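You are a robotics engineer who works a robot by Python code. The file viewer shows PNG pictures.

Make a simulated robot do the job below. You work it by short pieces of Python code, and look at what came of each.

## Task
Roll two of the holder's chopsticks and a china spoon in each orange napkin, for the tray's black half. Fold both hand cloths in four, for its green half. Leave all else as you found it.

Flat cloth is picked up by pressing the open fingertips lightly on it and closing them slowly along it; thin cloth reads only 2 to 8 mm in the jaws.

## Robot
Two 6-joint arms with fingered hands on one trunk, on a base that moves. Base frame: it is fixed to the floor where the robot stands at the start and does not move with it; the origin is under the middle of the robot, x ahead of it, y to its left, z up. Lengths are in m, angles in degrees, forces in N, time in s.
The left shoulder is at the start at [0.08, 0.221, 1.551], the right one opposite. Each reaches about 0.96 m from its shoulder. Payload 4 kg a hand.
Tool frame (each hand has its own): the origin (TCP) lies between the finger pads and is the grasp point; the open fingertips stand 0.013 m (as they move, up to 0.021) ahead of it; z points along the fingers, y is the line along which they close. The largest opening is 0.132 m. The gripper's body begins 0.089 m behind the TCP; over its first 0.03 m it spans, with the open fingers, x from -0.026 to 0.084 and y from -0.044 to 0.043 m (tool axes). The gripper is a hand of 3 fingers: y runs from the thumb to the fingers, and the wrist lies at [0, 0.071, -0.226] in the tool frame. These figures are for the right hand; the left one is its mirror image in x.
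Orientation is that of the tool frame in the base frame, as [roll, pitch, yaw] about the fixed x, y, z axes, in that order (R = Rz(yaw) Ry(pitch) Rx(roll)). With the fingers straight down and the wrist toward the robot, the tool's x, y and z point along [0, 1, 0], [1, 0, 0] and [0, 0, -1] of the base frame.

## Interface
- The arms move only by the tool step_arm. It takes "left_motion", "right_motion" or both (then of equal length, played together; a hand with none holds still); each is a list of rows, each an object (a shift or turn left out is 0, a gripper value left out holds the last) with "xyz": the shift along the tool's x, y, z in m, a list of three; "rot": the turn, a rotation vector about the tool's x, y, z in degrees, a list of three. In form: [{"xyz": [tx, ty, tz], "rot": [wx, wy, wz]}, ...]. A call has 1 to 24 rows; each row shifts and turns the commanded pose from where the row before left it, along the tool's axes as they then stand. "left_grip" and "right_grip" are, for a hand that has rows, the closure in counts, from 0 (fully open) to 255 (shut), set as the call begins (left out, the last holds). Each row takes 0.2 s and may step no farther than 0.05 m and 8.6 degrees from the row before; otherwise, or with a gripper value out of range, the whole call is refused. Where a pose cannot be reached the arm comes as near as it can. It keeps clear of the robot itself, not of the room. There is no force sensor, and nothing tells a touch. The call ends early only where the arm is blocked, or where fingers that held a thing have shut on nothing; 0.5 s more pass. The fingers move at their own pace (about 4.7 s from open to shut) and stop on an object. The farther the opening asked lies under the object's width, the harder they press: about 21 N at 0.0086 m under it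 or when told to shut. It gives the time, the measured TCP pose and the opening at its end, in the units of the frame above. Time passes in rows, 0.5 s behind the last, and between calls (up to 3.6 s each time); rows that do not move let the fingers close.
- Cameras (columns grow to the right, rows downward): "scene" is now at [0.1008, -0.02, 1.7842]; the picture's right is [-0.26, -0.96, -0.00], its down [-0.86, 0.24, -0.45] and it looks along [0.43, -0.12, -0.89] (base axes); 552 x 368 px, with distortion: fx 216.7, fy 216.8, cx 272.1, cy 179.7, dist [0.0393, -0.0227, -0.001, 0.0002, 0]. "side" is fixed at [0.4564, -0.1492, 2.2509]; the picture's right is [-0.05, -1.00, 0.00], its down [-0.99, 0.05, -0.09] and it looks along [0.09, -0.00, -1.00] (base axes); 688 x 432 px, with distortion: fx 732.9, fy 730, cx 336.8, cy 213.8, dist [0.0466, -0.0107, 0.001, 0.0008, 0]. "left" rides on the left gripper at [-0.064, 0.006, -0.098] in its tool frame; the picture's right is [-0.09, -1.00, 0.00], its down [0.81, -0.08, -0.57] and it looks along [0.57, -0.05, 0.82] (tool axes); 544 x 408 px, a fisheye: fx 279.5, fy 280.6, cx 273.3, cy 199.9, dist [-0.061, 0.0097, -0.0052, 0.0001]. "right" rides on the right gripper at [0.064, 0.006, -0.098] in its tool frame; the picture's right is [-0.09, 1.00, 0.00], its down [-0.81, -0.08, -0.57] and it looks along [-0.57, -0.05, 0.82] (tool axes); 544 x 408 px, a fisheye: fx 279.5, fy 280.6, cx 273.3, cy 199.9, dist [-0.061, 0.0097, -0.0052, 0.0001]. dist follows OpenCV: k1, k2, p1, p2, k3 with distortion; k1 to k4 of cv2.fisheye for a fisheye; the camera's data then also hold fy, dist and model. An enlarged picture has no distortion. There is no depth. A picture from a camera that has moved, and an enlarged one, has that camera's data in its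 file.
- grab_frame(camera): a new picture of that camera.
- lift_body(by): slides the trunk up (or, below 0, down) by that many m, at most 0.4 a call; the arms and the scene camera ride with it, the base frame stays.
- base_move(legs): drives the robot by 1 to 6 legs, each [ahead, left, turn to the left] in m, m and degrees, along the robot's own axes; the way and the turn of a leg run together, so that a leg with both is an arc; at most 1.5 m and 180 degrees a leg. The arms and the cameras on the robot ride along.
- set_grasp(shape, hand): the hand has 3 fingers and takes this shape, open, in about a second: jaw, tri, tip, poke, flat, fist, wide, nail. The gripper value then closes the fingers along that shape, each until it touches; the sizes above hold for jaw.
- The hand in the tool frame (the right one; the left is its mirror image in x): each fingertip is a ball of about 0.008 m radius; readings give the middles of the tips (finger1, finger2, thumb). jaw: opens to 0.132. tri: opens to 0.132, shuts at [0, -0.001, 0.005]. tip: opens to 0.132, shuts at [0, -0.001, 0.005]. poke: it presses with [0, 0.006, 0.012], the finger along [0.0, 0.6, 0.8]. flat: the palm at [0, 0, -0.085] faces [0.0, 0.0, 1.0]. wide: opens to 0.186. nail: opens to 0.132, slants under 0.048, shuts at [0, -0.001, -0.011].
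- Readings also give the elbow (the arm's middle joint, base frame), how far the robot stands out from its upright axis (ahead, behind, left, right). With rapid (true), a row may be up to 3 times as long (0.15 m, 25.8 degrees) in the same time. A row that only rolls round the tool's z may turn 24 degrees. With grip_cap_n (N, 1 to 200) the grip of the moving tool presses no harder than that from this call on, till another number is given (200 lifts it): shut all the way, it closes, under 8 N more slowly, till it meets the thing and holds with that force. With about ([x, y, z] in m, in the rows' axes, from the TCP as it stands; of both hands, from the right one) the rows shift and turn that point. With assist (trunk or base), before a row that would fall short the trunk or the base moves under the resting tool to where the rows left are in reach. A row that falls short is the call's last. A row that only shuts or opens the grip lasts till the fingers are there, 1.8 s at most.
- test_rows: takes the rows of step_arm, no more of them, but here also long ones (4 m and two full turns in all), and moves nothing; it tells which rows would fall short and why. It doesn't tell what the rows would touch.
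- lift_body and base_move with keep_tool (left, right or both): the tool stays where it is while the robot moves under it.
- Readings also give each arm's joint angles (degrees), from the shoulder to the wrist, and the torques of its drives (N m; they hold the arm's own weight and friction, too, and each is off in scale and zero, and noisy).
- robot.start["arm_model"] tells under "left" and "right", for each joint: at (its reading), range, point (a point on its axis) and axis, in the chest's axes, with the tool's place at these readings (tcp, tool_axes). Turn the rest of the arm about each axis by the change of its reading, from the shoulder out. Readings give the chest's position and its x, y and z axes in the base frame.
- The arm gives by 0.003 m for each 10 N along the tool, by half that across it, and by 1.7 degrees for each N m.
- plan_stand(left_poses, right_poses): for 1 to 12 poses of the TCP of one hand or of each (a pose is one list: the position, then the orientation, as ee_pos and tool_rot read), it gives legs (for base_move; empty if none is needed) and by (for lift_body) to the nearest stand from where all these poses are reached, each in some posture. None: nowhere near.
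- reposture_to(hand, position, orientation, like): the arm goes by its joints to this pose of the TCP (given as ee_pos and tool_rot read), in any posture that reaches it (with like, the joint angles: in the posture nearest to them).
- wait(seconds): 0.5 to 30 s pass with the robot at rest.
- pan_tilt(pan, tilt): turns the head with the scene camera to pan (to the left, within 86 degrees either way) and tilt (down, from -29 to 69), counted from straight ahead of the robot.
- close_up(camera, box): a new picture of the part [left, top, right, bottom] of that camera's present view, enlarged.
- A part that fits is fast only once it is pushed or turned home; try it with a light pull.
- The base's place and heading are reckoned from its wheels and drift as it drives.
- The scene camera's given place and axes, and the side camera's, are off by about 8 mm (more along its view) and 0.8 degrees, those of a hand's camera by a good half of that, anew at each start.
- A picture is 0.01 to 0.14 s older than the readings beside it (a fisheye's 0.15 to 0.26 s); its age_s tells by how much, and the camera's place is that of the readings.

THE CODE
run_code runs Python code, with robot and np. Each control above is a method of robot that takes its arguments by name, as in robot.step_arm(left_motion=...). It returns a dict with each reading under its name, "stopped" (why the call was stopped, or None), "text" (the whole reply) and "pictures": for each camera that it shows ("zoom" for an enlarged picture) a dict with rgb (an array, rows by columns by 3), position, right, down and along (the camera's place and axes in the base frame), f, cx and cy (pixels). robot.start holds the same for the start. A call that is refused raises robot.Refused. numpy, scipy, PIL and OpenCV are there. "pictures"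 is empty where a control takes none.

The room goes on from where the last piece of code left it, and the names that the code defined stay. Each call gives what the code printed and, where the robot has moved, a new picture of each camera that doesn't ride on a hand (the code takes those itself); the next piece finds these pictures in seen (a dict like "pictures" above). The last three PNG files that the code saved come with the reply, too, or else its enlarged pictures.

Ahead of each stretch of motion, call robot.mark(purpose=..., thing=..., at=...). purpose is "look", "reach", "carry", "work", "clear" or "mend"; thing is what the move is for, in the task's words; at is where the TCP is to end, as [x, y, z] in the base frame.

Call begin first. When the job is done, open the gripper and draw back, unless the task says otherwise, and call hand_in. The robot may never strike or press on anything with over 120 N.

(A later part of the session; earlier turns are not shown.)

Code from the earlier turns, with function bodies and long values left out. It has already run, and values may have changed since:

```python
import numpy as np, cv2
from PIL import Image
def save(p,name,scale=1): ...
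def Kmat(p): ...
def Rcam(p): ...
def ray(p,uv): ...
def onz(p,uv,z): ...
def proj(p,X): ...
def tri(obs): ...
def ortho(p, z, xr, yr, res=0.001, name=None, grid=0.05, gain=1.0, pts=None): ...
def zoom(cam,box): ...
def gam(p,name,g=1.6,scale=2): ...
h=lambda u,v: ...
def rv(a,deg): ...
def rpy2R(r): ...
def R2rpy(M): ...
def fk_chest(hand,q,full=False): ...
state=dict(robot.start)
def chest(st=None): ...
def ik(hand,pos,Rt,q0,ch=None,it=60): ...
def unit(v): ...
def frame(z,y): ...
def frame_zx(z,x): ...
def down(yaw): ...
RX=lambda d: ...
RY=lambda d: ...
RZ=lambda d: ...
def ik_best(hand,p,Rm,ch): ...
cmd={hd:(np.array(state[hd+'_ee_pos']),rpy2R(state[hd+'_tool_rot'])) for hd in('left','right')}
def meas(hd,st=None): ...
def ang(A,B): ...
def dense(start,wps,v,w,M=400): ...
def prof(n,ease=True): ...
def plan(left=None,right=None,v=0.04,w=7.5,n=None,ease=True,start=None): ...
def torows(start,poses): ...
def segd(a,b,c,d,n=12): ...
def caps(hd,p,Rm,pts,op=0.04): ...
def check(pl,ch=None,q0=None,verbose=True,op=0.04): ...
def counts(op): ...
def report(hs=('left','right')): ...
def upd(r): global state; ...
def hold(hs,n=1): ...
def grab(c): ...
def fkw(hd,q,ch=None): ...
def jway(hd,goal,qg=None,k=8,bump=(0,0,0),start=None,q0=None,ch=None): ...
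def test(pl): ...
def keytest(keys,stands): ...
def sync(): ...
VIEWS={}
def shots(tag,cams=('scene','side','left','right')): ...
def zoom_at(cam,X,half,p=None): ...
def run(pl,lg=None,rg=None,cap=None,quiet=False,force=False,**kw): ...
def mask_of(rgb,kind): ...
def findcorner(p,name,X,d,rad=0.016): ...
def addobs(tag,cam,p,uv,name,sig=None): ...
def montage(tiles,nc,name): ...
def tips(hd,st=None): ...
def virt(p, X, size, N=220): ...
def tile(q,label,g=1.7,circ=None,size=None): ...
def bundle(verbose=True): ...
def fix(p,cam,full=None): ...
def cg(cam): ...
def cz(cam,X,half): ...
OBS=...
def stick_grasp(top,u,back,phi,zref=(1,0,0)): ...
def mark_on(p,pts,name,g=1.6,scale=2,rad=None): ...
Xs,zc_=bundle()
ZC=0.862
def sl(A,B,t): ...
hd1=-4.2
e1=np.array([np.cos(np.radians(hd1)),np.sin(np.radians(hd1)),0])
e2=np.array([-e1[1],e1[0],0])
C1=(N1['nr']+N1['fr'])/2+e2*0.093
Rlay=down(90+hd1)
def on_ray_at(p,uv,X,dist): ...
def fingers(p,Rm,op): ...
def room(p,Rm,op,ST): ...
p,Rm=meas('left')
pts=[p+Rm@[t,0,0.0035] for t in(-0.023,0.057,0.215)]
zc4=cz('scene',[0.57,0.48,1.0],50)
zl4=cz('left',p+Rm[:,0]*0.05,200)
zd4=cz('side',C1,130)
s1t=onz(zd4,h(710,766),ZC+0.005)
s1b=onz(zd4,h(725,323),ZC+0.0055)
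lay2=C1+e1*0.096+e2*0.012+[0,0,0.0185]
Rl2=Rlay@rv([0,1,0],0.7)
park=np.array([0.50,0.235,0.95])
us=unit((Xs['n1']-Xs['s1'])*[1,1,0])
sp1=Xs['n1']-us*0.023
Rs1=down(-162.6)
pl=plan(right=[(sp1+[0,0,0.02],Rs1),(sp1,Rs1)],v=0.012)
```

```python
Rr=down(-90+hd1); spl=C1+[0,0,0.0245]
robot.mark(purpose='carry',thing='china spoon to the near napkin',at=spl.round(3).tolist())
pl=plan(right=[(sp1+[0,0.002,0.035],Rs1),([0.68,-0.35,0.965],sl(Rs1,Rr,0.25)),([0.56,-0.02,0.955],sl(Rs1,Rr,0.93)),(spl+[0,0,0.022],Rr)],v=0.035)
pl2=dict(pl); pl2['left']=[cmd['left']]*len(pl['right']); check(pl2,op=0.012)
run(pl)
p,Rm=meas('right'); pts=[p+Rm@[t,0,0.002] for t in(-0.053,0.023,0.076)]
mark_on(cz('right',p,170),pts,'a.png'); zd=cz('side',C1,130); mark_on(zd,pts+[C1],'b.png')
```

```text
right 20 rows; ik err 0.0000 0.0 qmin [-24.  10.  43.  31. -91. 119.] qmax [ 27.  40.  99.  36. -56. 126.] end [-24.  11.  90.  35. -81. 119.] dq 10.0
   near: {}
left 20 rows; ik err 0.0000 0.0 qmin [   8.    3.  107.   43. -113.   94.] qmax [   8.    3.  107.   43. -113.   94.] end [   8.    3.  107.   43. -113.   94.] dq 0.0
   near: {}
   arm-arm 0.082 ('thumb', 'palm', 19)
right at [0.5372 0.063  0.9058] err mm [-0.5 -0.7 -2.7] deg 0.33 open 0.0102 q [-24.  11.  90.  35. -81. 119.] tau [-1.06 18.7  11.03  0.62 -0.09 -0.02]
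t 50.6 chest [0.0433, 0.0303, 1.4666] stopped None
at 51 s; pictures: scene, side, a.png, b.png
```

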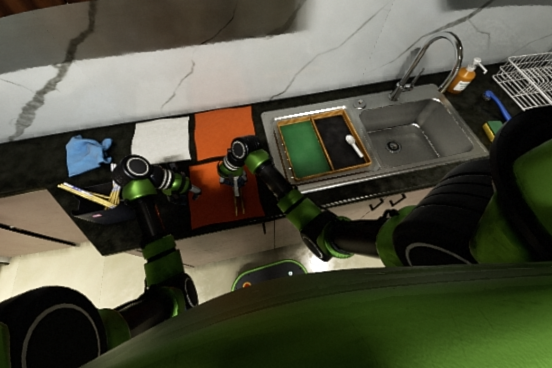

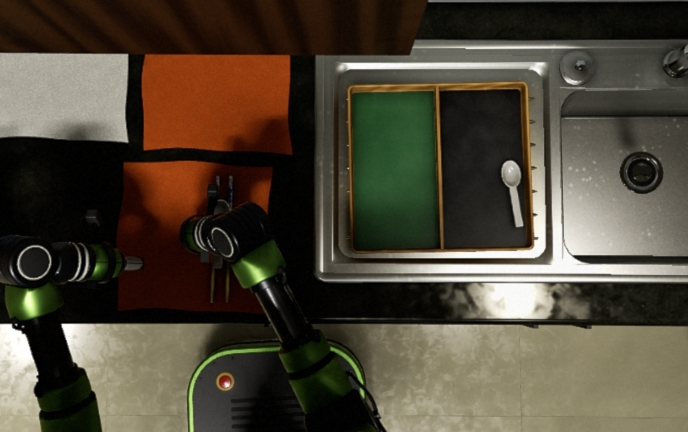

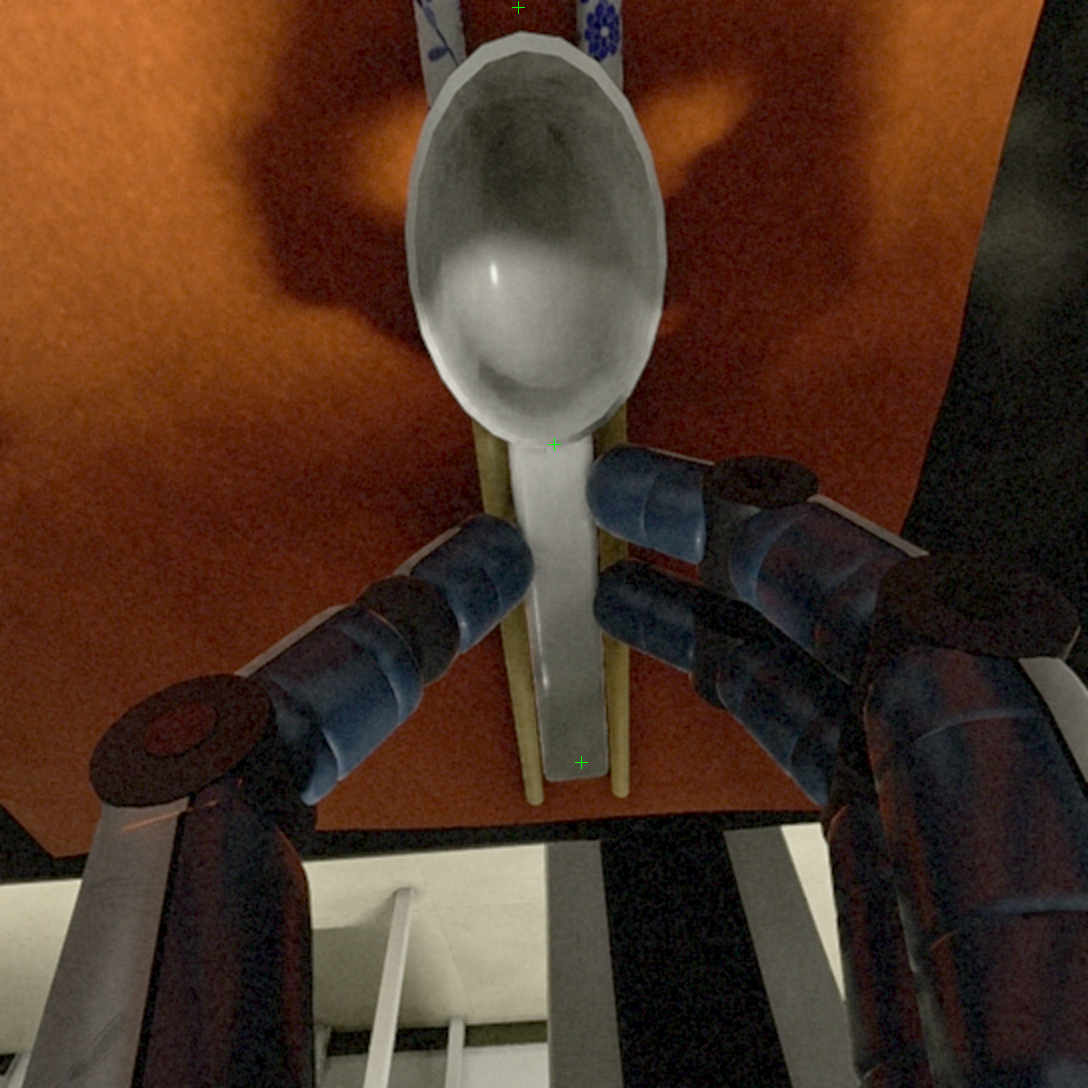

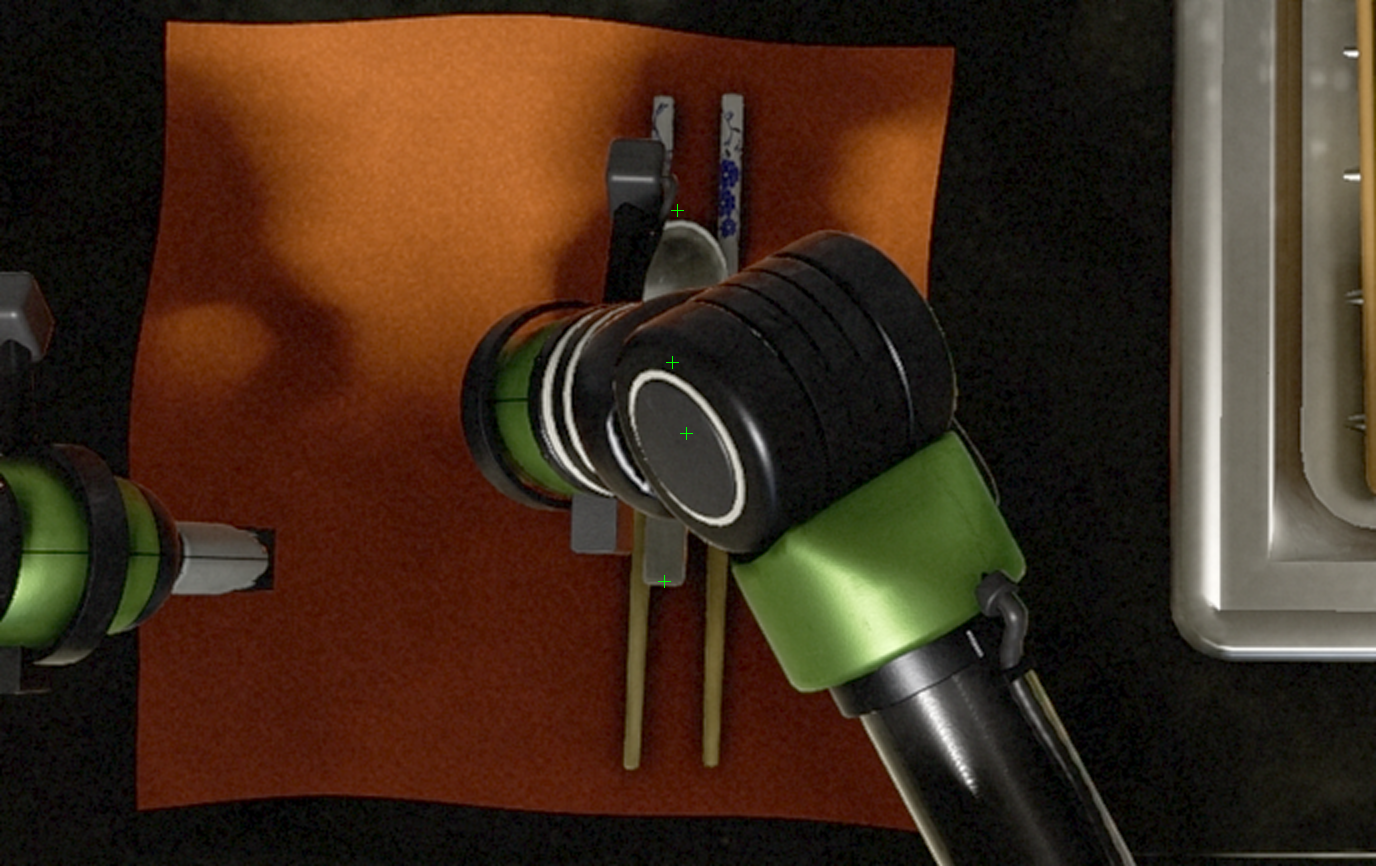

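```python
sync(); spl=C1-e2*0.0012+[0,0,0.0235]
run(plan(right=[(spl,Rr)],v=0.007))
run(hold(['right']),rg=counts(0.026))
p,Rm=meas('right'); mark_on(cz('right',p,170),[],'a.png')
mark_on(cz('left',C1,120),list(tips('right')),'b.png',g=2)
```

```text
right at [0.5375 0.0622 0.8859] err mm [-0.1 -0.3  0.4] deg 0.14 open 0.0102 q [-24.  10.  87.  35. -78. 117.] tau [-1.94 18.06 10.92  0.61  0.   -0.02]
t 51.6 chest [0.0433, 0.0303, 1.4666] stopped None
right at [0.5375 0.0622 0.886 ] err mm [-0.1 -0.3  0.5] deg 0.14 open 0.0245 q [-24.  10.  87.  35. -78. 117.] tau [-1.38e+00  1.92e+01  1.11e+01  5.50e-01 -1.60e-01  1.00e-02]
t 52.8 chest [0.0433, 0.0303, 1.4666] stopped None
at 53 s; pictures: scene, side, a.png, b.png
```

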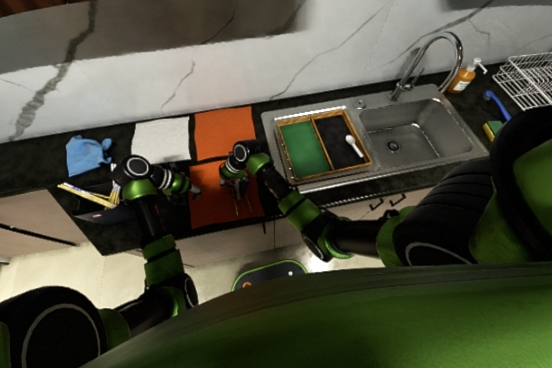

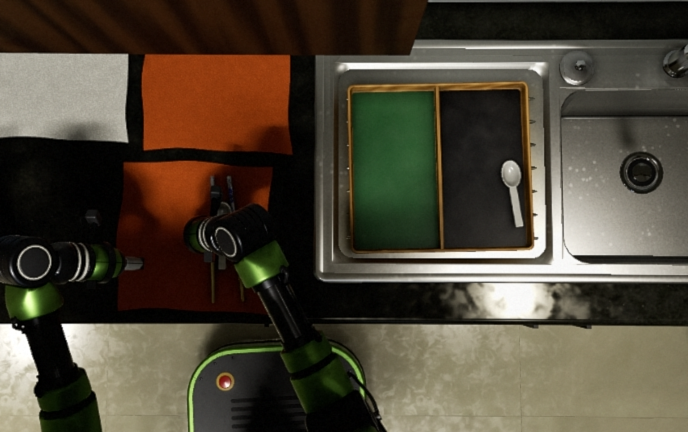

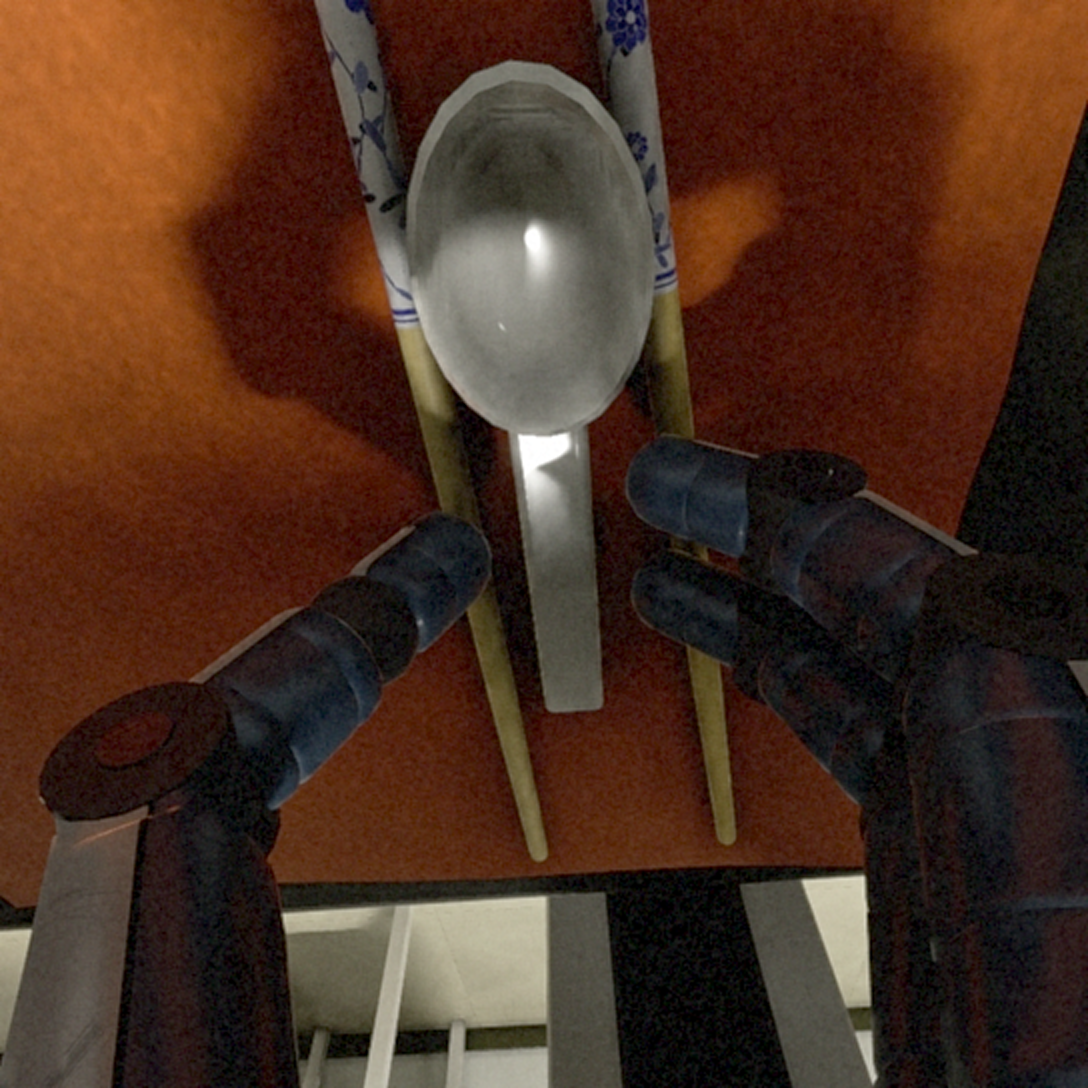

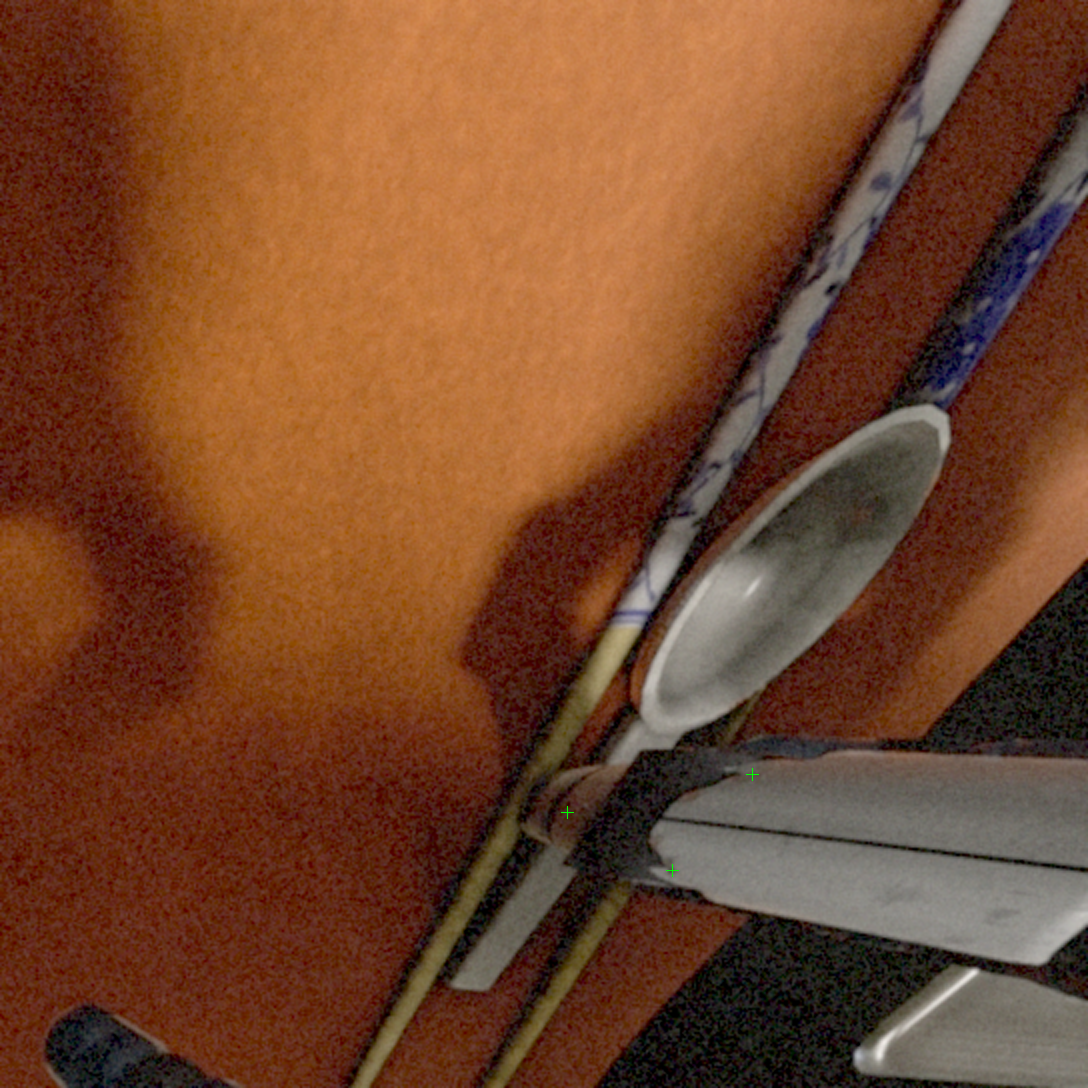

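```python
def contour(p,kind,seed,z,xr,yr,res=0.001,thr=None):
    im=ortho(p,z,xr,yr,res=res,grid=0); f=cv2.GaussianBlur(im.astype(np.float32),(0,0),1)
    if kind=='N': m=(f[...,0]-f[...,2]>(thr or 14))&(f[...,0]>1.35*f[...,1])
    elif kind=='B': m=f[...,2]-f[...,0]>(thr or 15)
    else: m=f.min(2)>(thr or 60)
    n,lab=cv2.connectedComponents(m.astype(np.uint8)); blob=(lab==lab[int((xr[1]-seed[0])/res),int((yr[1]-seed[1])/res)]).astype(np.uint8)
    c=max(cv2.findContours(blob,cv2.RETR_EXTERNAL,cv2.CHAIN_APPROX_NONE)[0],key=len)[:,0,:]
    return np.c_[xr[1]-c[:,1]*res,yr[1]-c[:,0]*res,np.full(len(c),z)]
K1=contour(fix(VIEWS['v2']['side'],'side'),'N',[0.55,0.12],ZC+0.001,(0.35,0.75),(-0.1,0.3))
def loc(X,C=None): X=np.array(X)-(C1 if C is None else C); return np.array([X@e1,X@e2]).T
l=loc(K1); EDGE={}
for a in(-0.13,-0.09,-0.045,0,0.045,0.09,0.13):
    s=l[abs(l[:,0]-a)<0.002,1]; EDGE[a]=(s.min(),s.max()); print(a,EDGE[a])
print(l[:,0].min(),l[:,0].max())
zd=cz('side',C1,130); print('right stick tip',loc(onz(zd,h(790,745),ZC+0.004))); mark_on(zd,[],'a.png')
def W1(a,b,z): return C1+e1*a+e2*b+[0,0,z]
RL=down(90+hd1); RR=down(-90+hd1)
aL,aR=-0.09,0.09
pL=W1(aL,EDGE[-0.09][0]+0.026,0.019); pR=W1(aR,EDGE[0.09][0]+0.026,0.019)
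sync()
pl=plan(left=[([0.47,0.14,0.945],RL),(pL+[0,0.015,0.04],RL),(pL,RL)],right=[(cmd['right'][0]+[0,0,0.035],RR),(pR+[-0.01,0.01,0.035],RR),(pR,RR)],v=0.03)
check(pl,op=0.03); test(pl)
```

```text
-0.13 (np.float64(-0.09358112208553135), np.float64(0.1914139061772779))
-0.09 (np.float64(-0.08666233629152825), np.float64(0.19227556691080663))
-0.045 (np.float64(-0.08336661742078483), np.float64(0.1956445239786777))
0 (np.float64(-0.08605478541338815), np.float64(0.1999375573266456))
0.045 (np.float64(-0.08475369549709365), np.float64(0.1959591220683073))
0.09 (np.float64(-0.08729538709544171), np.float64(0.19149603971263793))
0.13 (np.float64(-0.09256408961951501), np.float64(0.19342825312051873))
-0.14142033219364403 0.15260849424163722
right stick tip [-0.10996588 -0.0409224 ]
left 11 rows; ik err 0.0000 0.0 qmin [ -28.   -3.  100.   36. -112.   96.] qmax [  6.   2. 112.  43. -82. 116.] end [-28.  -2. 100.  36. -82. 114.] dq 5.0
   near: {}
right 11 rows; ik err 0.0000 0.0 qmin [-24.  11.  72.  35. -85. 105.] qmax [-13.  21.  91.  39. -79. 119.] end [-13.  21.  72.  39. -81. 105.] dq 3.0
   near: {}
   arm-arm 0.025 ('cam', 'palm', 4)
every row is in reach
left fingertips at the last pose, as now bent (base frame): [[0.456, 0.025, 0.875], [0.432, 0.027, 0.876], [0.441, -0.011, 0.877]]
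right fingertips at the last pose, as now bent (base frame): [[0.634, -0.024, 0.876], [0.61, -0.024, 0.875], [0.625, 0.019, 0.877]]
at 53 s; pictures: scene, side, a.png
```

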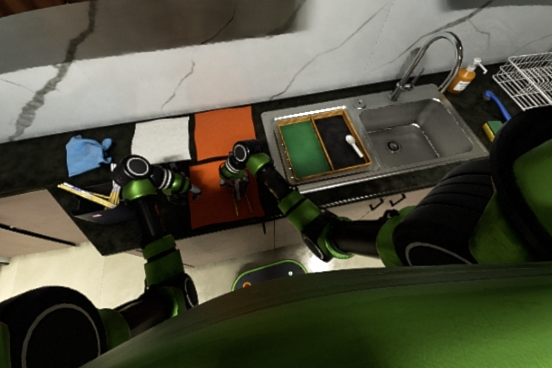

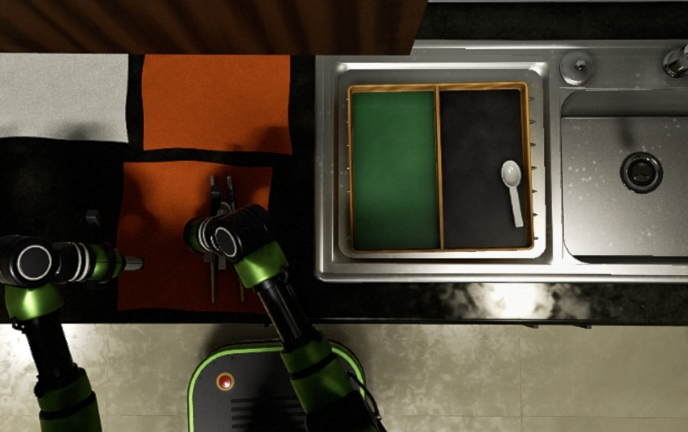

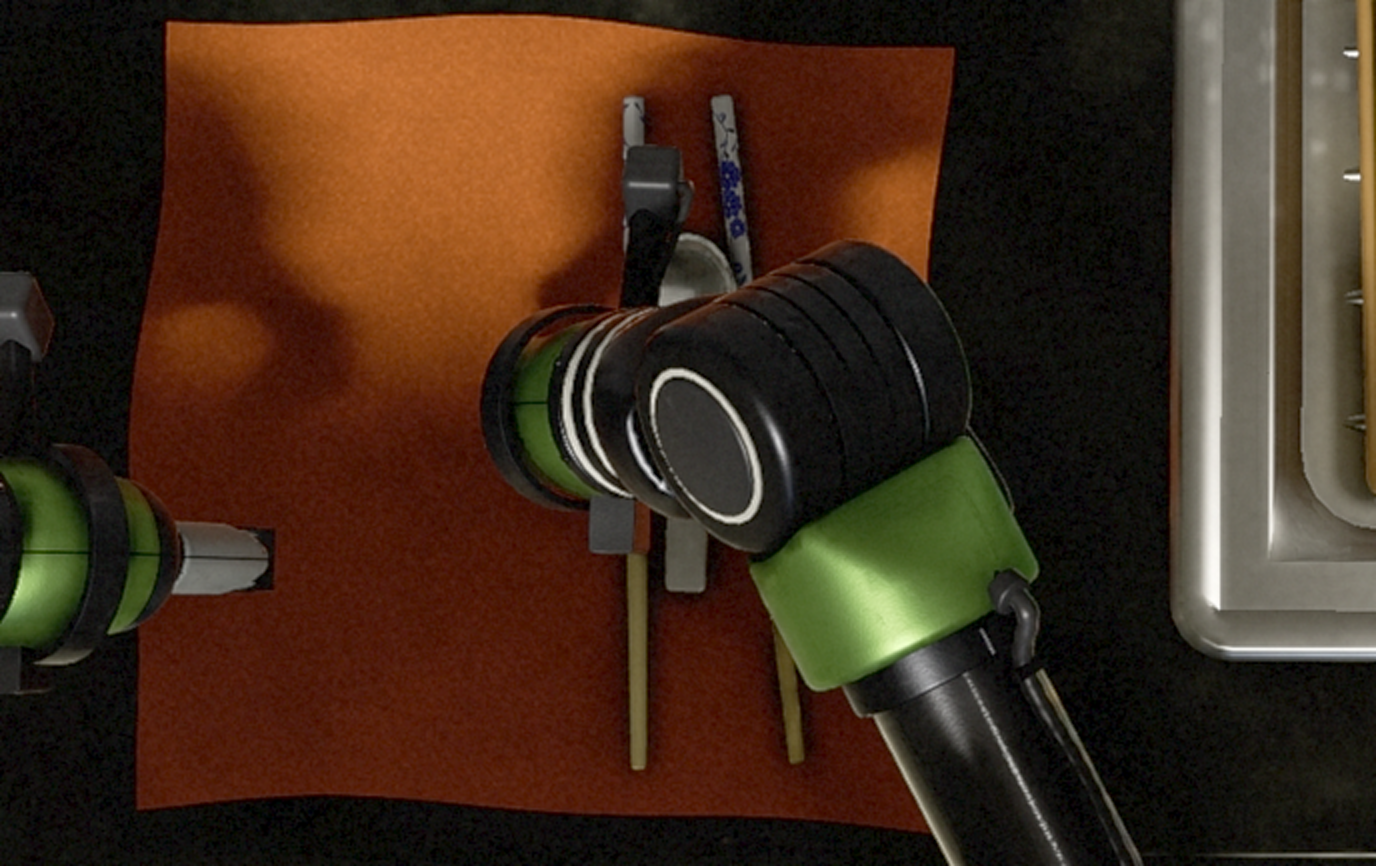

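```python
g1=W1(-0.03,-0.003,0.0162)
robot.mark(purpose='mend',thing='chopstick that rolled aside',at=g1.round(3).tolist())
pl=plan(right=[(W1(-0.015,-0.004,0.028),RR),(W1(-0.03,-0.006,0.027),RR)],n=7); run(pl,rg=counts(0.066))
run(plan(right=[(W1(-0.03,-0.006,0.0162),RR)],n=3))
print(state['right_fingertips'])
p,Rm=meas('right'); mark_on(cz('right',p,170),[],'a.png')
```

```text
right at [0.5073 0.0603 0.8885] err mm [ 0.   0.4 -0.5] deg 0.14 open 0.0651 q [-25.   6.  93.  35. -79. 119.] tau [-1.23 16.53 11.52  0.54 -0.1  -0.02]
t 54.7 chest [0.0431, 0.0303, 1.4666] stopped None
right at [0.5075 0.0601 0.8782] err mm [0.2 0.2 0. ] deg 0.10 open 0.0651 q [-25.   6.  92.  35. -78. 118.] tau [-1.030e+00  1.672e+01  1.149e+01  6.400e-01 -2.000e-02 -1.000e-02]
t 55.7 chest [0.0431, 0.0303, 1.4666] stopped None
[[0.0122, 0.0413, 0.0063], [-0.0117, 0.041, 0.006], [0.0001, -0.0418, 0.0044]]
at 56 s; pictures: scene, side, a.png
```

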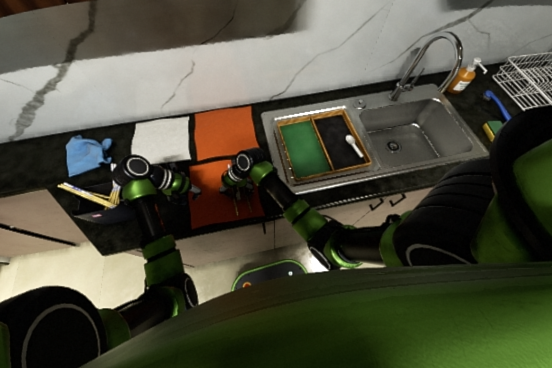

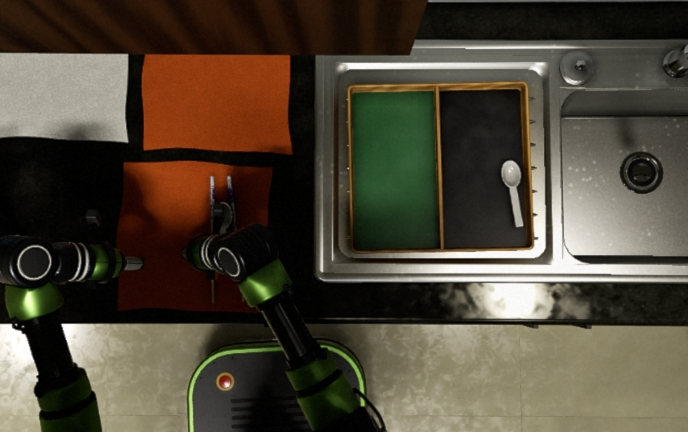

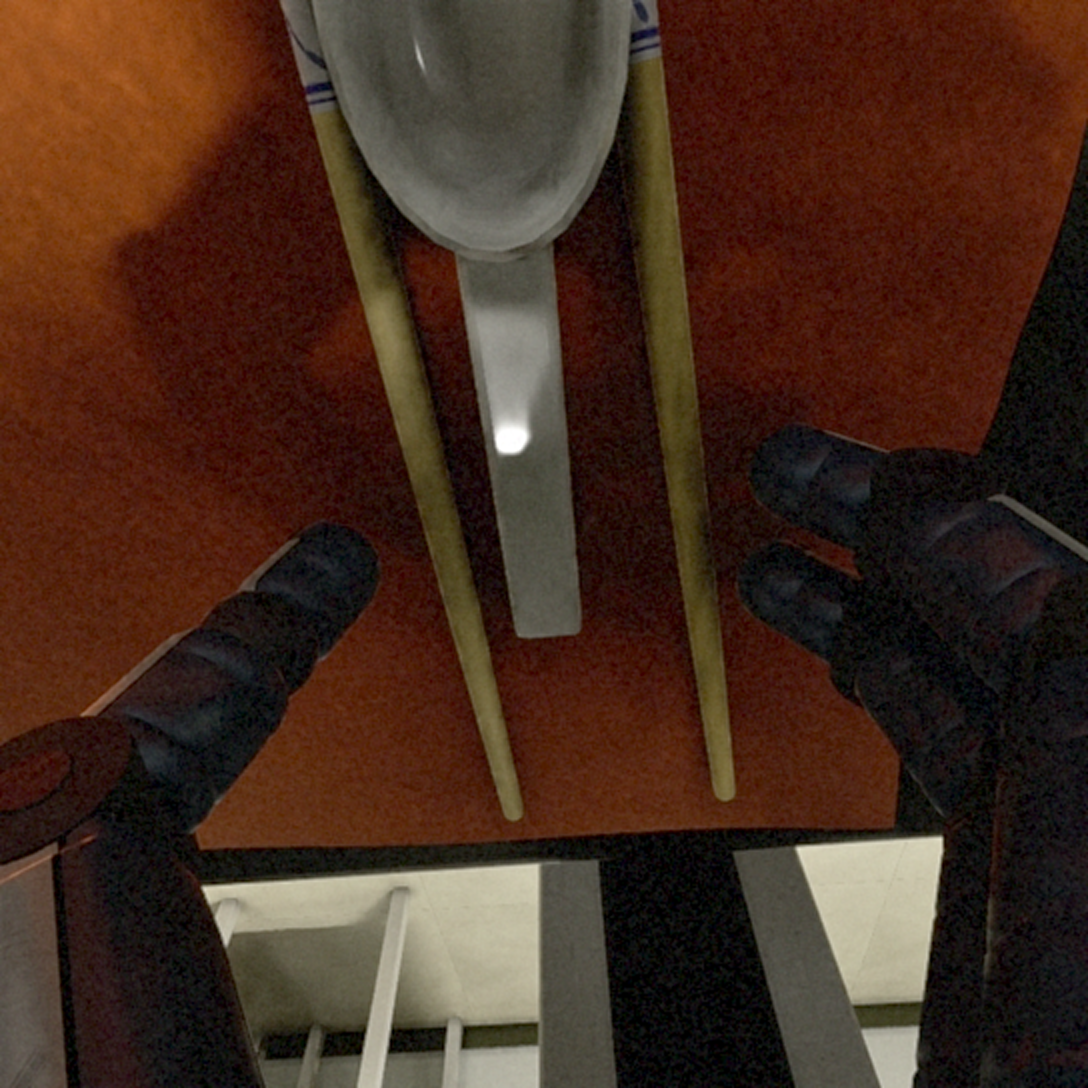

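```python
run(plan(right=[(W1(-0.03,-0.0015,0.0172),RR)],n=5,ease=False),rg=counts(0.036))
p,Rm=meas('right'); mark_on(cz('right',p,170),[],'a.png'); print(state['right_fingertips'])
mark_on(cz('side',C1,130),[],'b.png')
```

```text
right at [0.5078 0.0642 0.879 ] err mm [ 0.2 -0.2 -0.2] deg 0.14 open 0.0357 q [-26.   6.  91.  35. -77. 118.] tau [-2.23 17.63 10.76  0.44 -0.06  0.06]
t 57.6 chest [0.0431, 0.0302, 1.4666] stopped None
[[0.0118, 0.0263, 0.0065], [-0.0124, 0.0252, 0.0049], [-0.0004, -0.0268, 0.0041]]
at 58 s; pictures: scene, side, a.png, b.png
```

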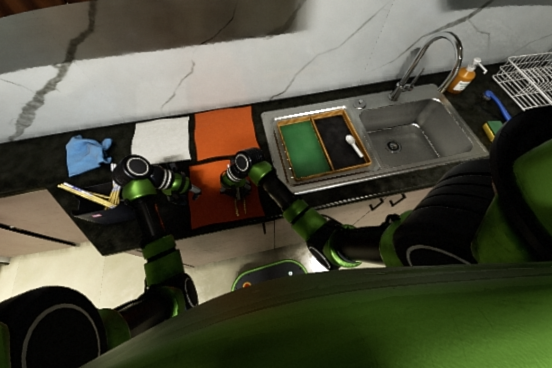

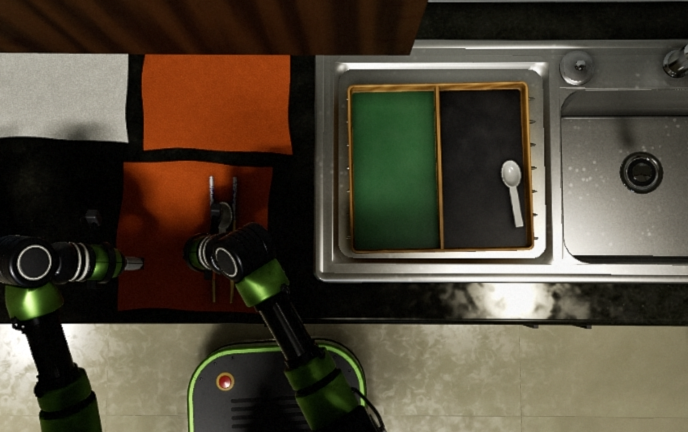

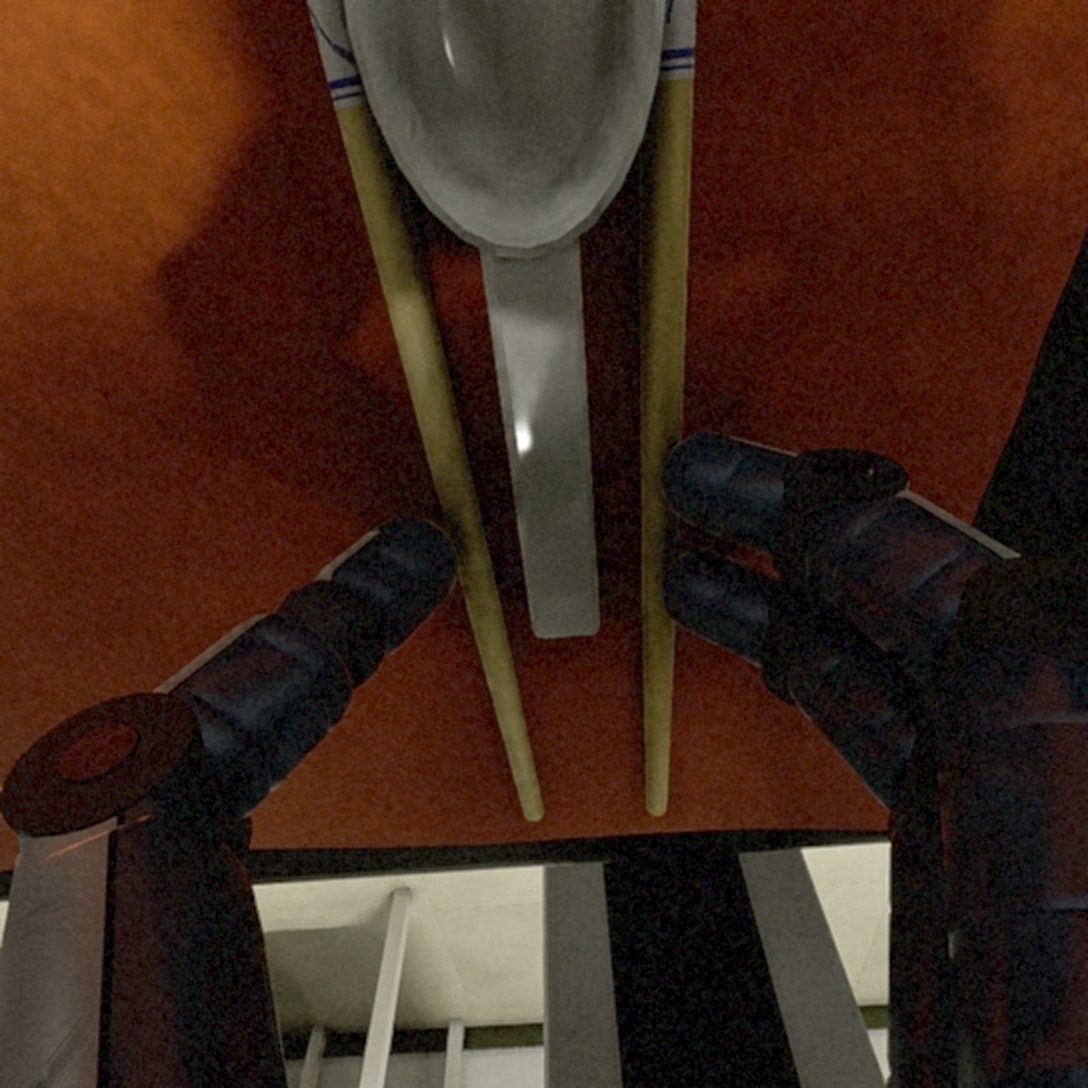

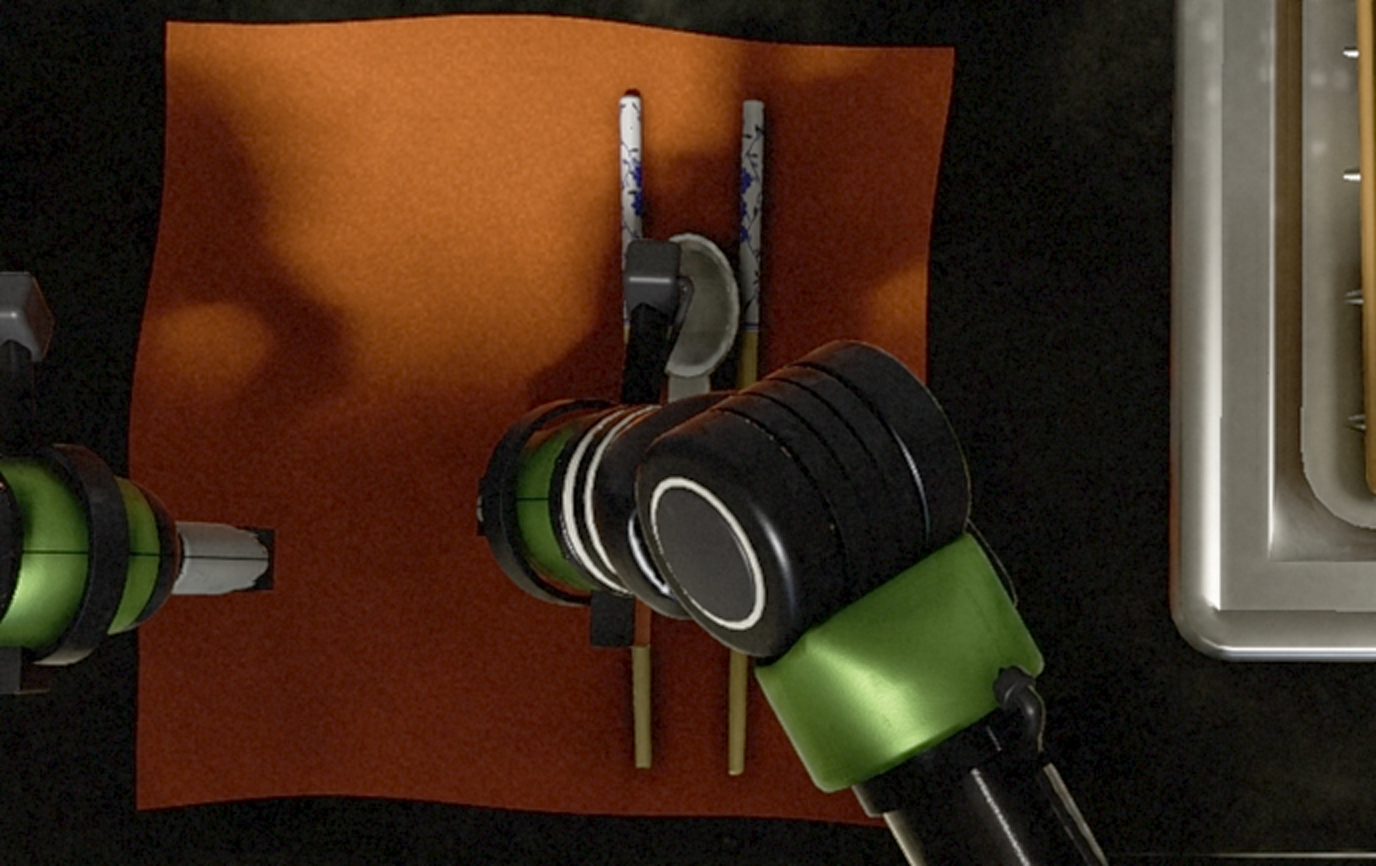

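```python
sync()
pL=W1(aL,EDGE[-0.09][0]+0.0255,0.0185); pR=W1(aR,EDGE[0.09][0]+0.0255,0.0185)
robot.mark(purpose='reach',thing='right edge of the near napkin',at=pR.round(3).tolist())
pr=plan(right=[(cmd['right'][0]+[0,0,0.03],RR),(pR+[-0.03,0.015,0.045],RR),(pR+[0,0,0.02],RR),(pR,RR)],n=11)['right']
pr=pr+[pr[-1]]*4
plf=plan(left=[([0.465,0.15,0.945],RL),(pL+[0,0.02,0.045],RL),(pL+[0,0,0.018],RL),(pL,RL)],n=15)['left']
pl={'left':plf,'right':pr}; check(pl,op=0.03)
run(pl,lg=counts(0.029),rg=counts(0.036))
print(state['left_fingertips'],state['right_fingertips'])
def handshots(half=150,g=1.8):
    ims=[]
    for hd in('left','right'):
        p=cz(hd,meas(hd)[0],half); im=(255*(p['rgb']/255.)**(1/g)).astype(np.uint8); ims.append(cv2.resize(im,(720,720),interpolation=cv2.INTER_CUBIC))
    Image.fromarray(np.hstack(ims)).save('h.png')
handshots()
```

```text
left 15 rows; ik err 0.0000 0.0 qmin [ -28.   -4.  100.   36. -112.   95.] qmax [  7.   2. 113.  43. -82. 116.] end [-28.  -1. 100.  36. -82. 114.] dq 3.0
   near: {}
right 15 rows; ik err 0.0000 0.0 qmin [-26.   7.  71.  35. -87. 105.] qmax [-13.  21.  95.  39. -79. 121.] end [-13.  21.  71.  39. -81. 105.] dq 5.0
   near: {}
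   arm-arm 0.048 ('cam', 'palm', 13)
left at [0.443  0.0075 0.8811] err mm [-0.4 -1.8  0.6] deg 0.20 open 0.027 q [-28.  -2. 101.  36. -82. 114.] tau [-1.5   7.06  9.31  0.45  0.49  0.12]
right at [ 0.6235 -0.0037  0.8814] err mm [0.6 0.8 0.9] deg 0.57 open 0.036 q [-13.  20.  73.  38. -81. 105.] tau [-1.160e+00  2.270e+01  1.123e+01  6.100e-01 -2.500e-01  1.000e-02]
t 62.1 chest [0.0435, 0.0295, 1.4666] stopped None
[[-0.0118, 0.0234, 0.0069], [0.0118, 0.0225, 0.0045], [-0.0001, -0.0231, 0.0039]] [[0.0118, 0.0263, 0.0065], [-0.0124, 0.0252, 0.0049], [-0.0004, -0.0268, 0.0041]]
at 62 s; pictures: scene, side, h.png
```

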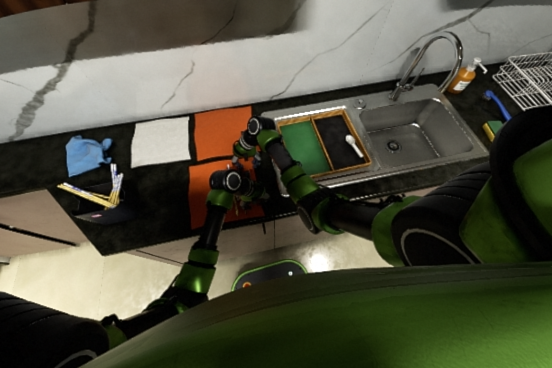

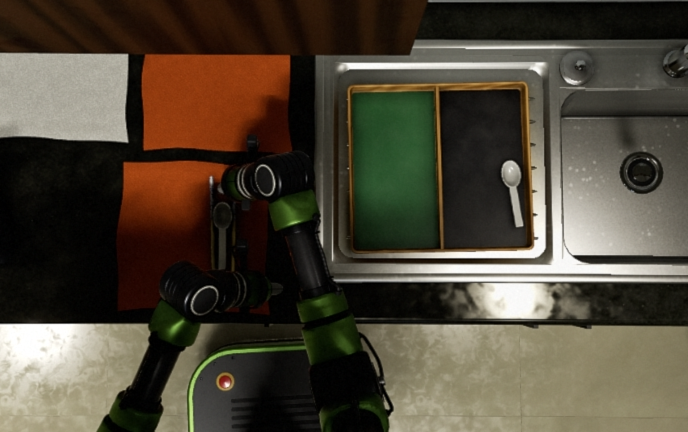

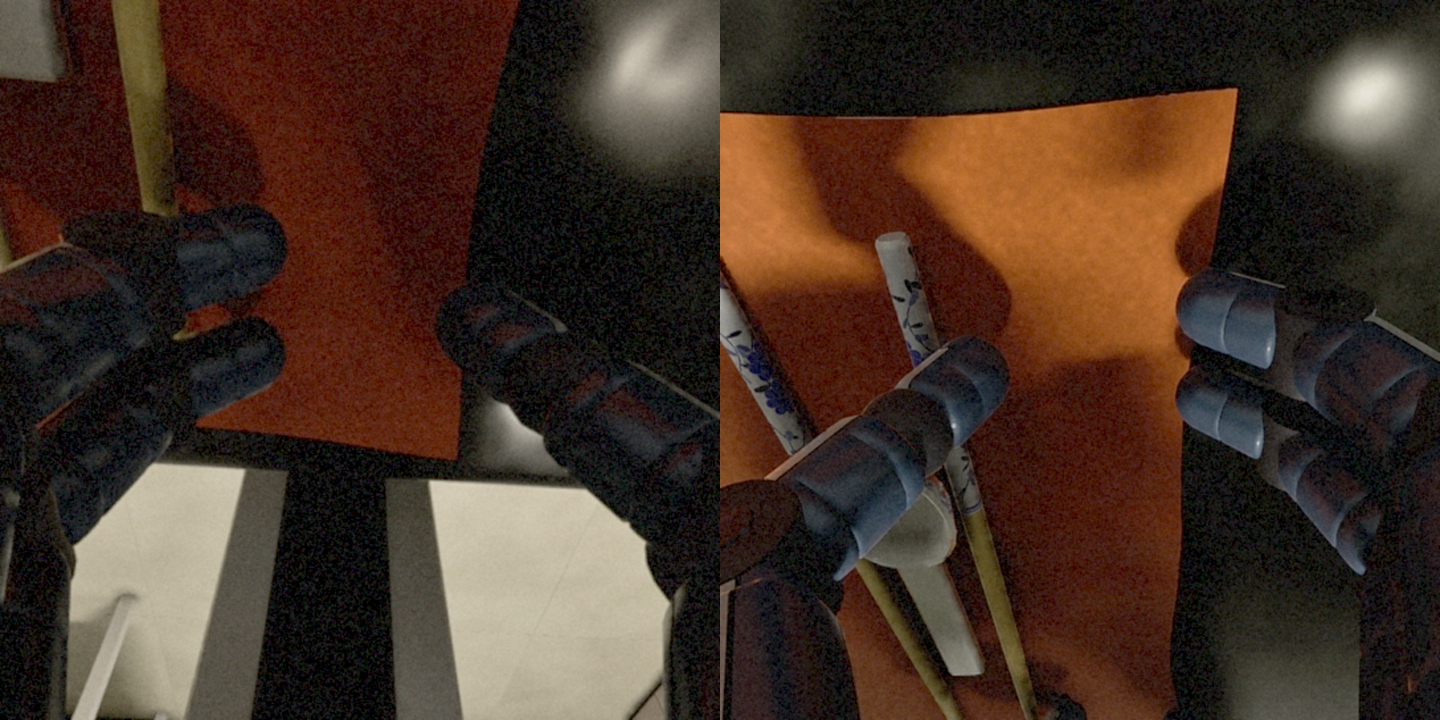

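```python
sync()
pL=cmd['left'][0]+e2*0.005; pR=cmd['right'][0]+e2*0.0012
def setz(p,z): q=np.array(p,float).copy(); q[2]=z; return q
def tipz(): return [np.round(tips(hd)[:,2]-0.008,4).tolist() for hd in('left','right')]
run(plan(left=[(setz(pL,0.8795),RL),(setz(pL,0.877),RL)],right=[(setz(pR,0.8795),RR),(setz(pR,0.877),RR)],n=3,ease=False),rg=counts(0.029)); print(tipz())
run(plan(left=[(setz(pL,0.875),RL)],right=[(setz(pR,0.875),RR)],n=1)); print(tipz())
print(state['left_fingertips'],state['right_fingertips']); handshots(100)
```

```text
left at [0.443  0.0122 0.8769] err mm [-0.4 -0.3 -0.1] deg 0.40 open 0.027 q [-27.  -2. 101.  37. -82. 113.] tau [-0.68  7.13  9.18  0.54  0.41  0.01]
right at [ 0.6237 -0.0022  0.8765] err mm [ 0.1  0.3 -0.5] deg 0.25 open 0.0279 q [-14.  21.  72.  38. -80. 105.] tau [-1.560e+00  2.366e+01  1.066e+01  5.800e-01 -2.100e-01 -2.000e-02]
t 63.2 chest [0.0435, 0.0294, 1.4666] stopped None
[[0.862, 0.8644, 0.865], [0.8621, 0.8637, 0.8652]]
left at [0.443  0.0128 0.8757] err mm [-0.4  0.3  0.7] deg 0.30 open 0.0273 q [-27.  -2. 101.  37. -82. 113.] tau [-1.06  7.05  8.73  0.56  0.15  0.13]
right at [ 0.6234 -0.0028  0.8751] err mm [-0.2 -0.3  0.1] deg 0.17 open 0.0285 q [-13.  21.  71.  38. -80. 105.] tau [-1.370e+00  2.264e+01  9.670e+00  5.600e-01 -3.200e-01  1.000e-02]
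t 64.0 chest [0.0432, 0.0295, 1.4667] stopped None
[[0.8608, 0.8632, 0.8638], [0.8624, 0.8623, 0.8638]]
[[-0.0118, 0.0234, 0.0069], [0.0118, 0.0225, 0.0045], [-0.0001, -0.0231, 0.0039]] [[0.0117, 0.022, 0.0046], [-0.012, 0.0225, 0.0048], [0.0009, -0.023, 0.0033]]
at 64 s; pictures: scene, side, h.png
```

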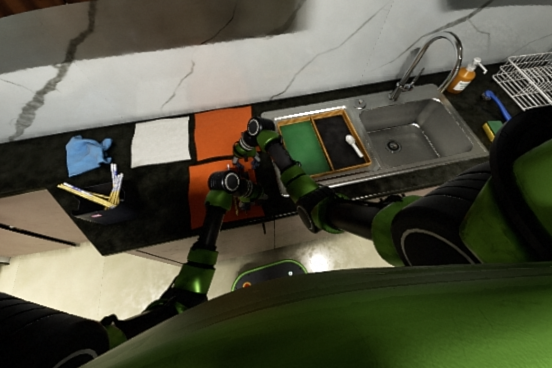

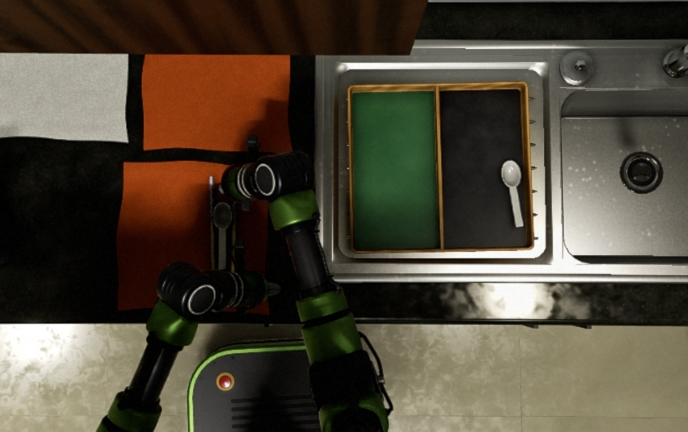

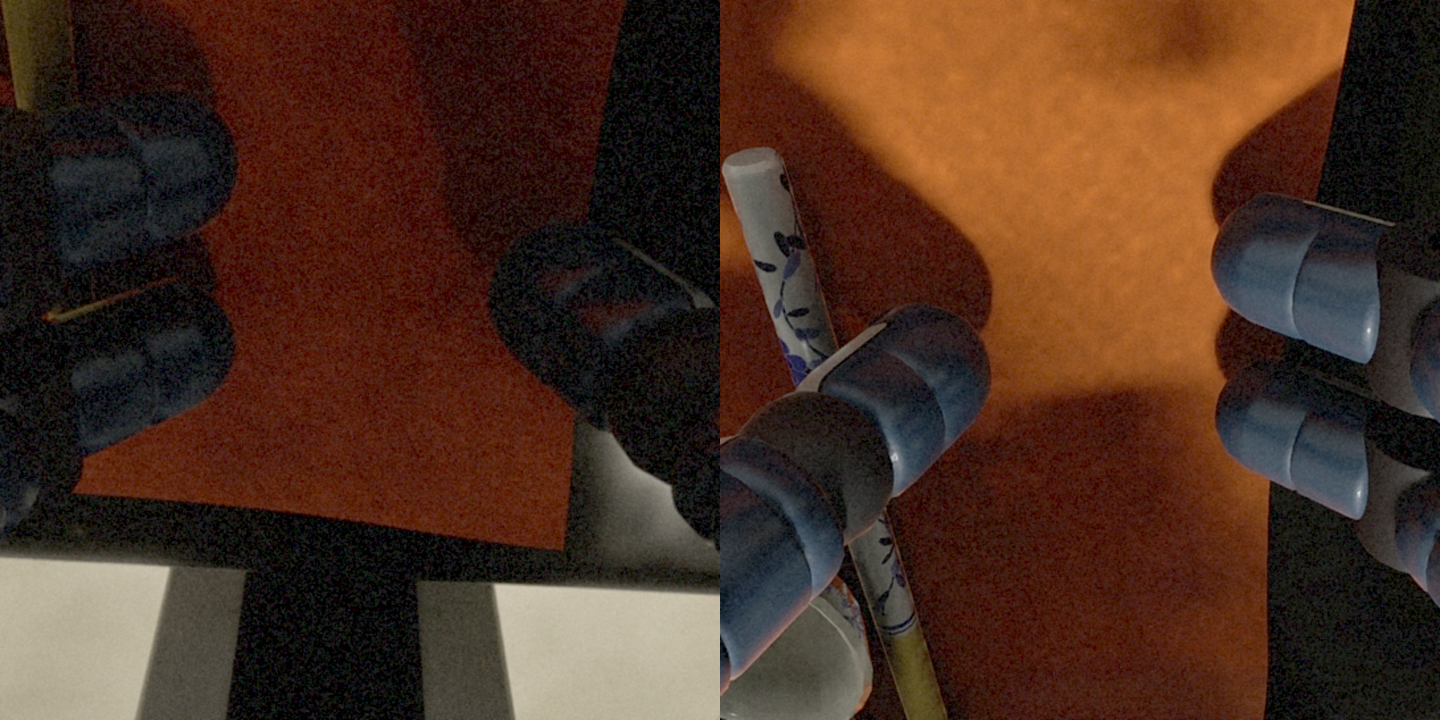

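```python
run(plan(left=[(setz(pL,0.873),RL)],right=[(setz(pR,0.873),RR)],n=1)); print(tipz())
print(state['left_fingertips'],state['right_fingertips']); handshots(100)
```

```text
left at [0.4429 0.0127 0.8751] err mm [-0.5  0.2  2.1] deg 0.32 open 0.0298 q [-27.  -2. 100.  37. -82. 113.] tau [-0.41  6.2   6.8   0.29  0.11  0.02]
right at [ 0.6234 -0.0024  0.8748] err mm [-0.2  0.1  1.8] deg 0.25 open 0.0295 q [-13.  21.  71.  39. -80. 105.] tau [-1.530e+00  2.131e+01  8.250e+00  4.300e-01 -3.800e-01  2.000e-02]
t 64.7 chest [0.0425, 0.0296, 1.4668] stopped None
[[0.862, 0.862, 0.8633], [0.8621, 0.8619, 0.8636]]
[[-0.0117, 0.022, 0.0051], [0.0117, 0.0222, 0.0051], [0.0003, -0.0236, 0.0038]] [[0.0117, 0.022, 0.0046], [-0.012, 0.0225, 0.0048], [0.0009, -0.023, 0.0033]]
at 65 s; pictures: scene, side, h.png
```

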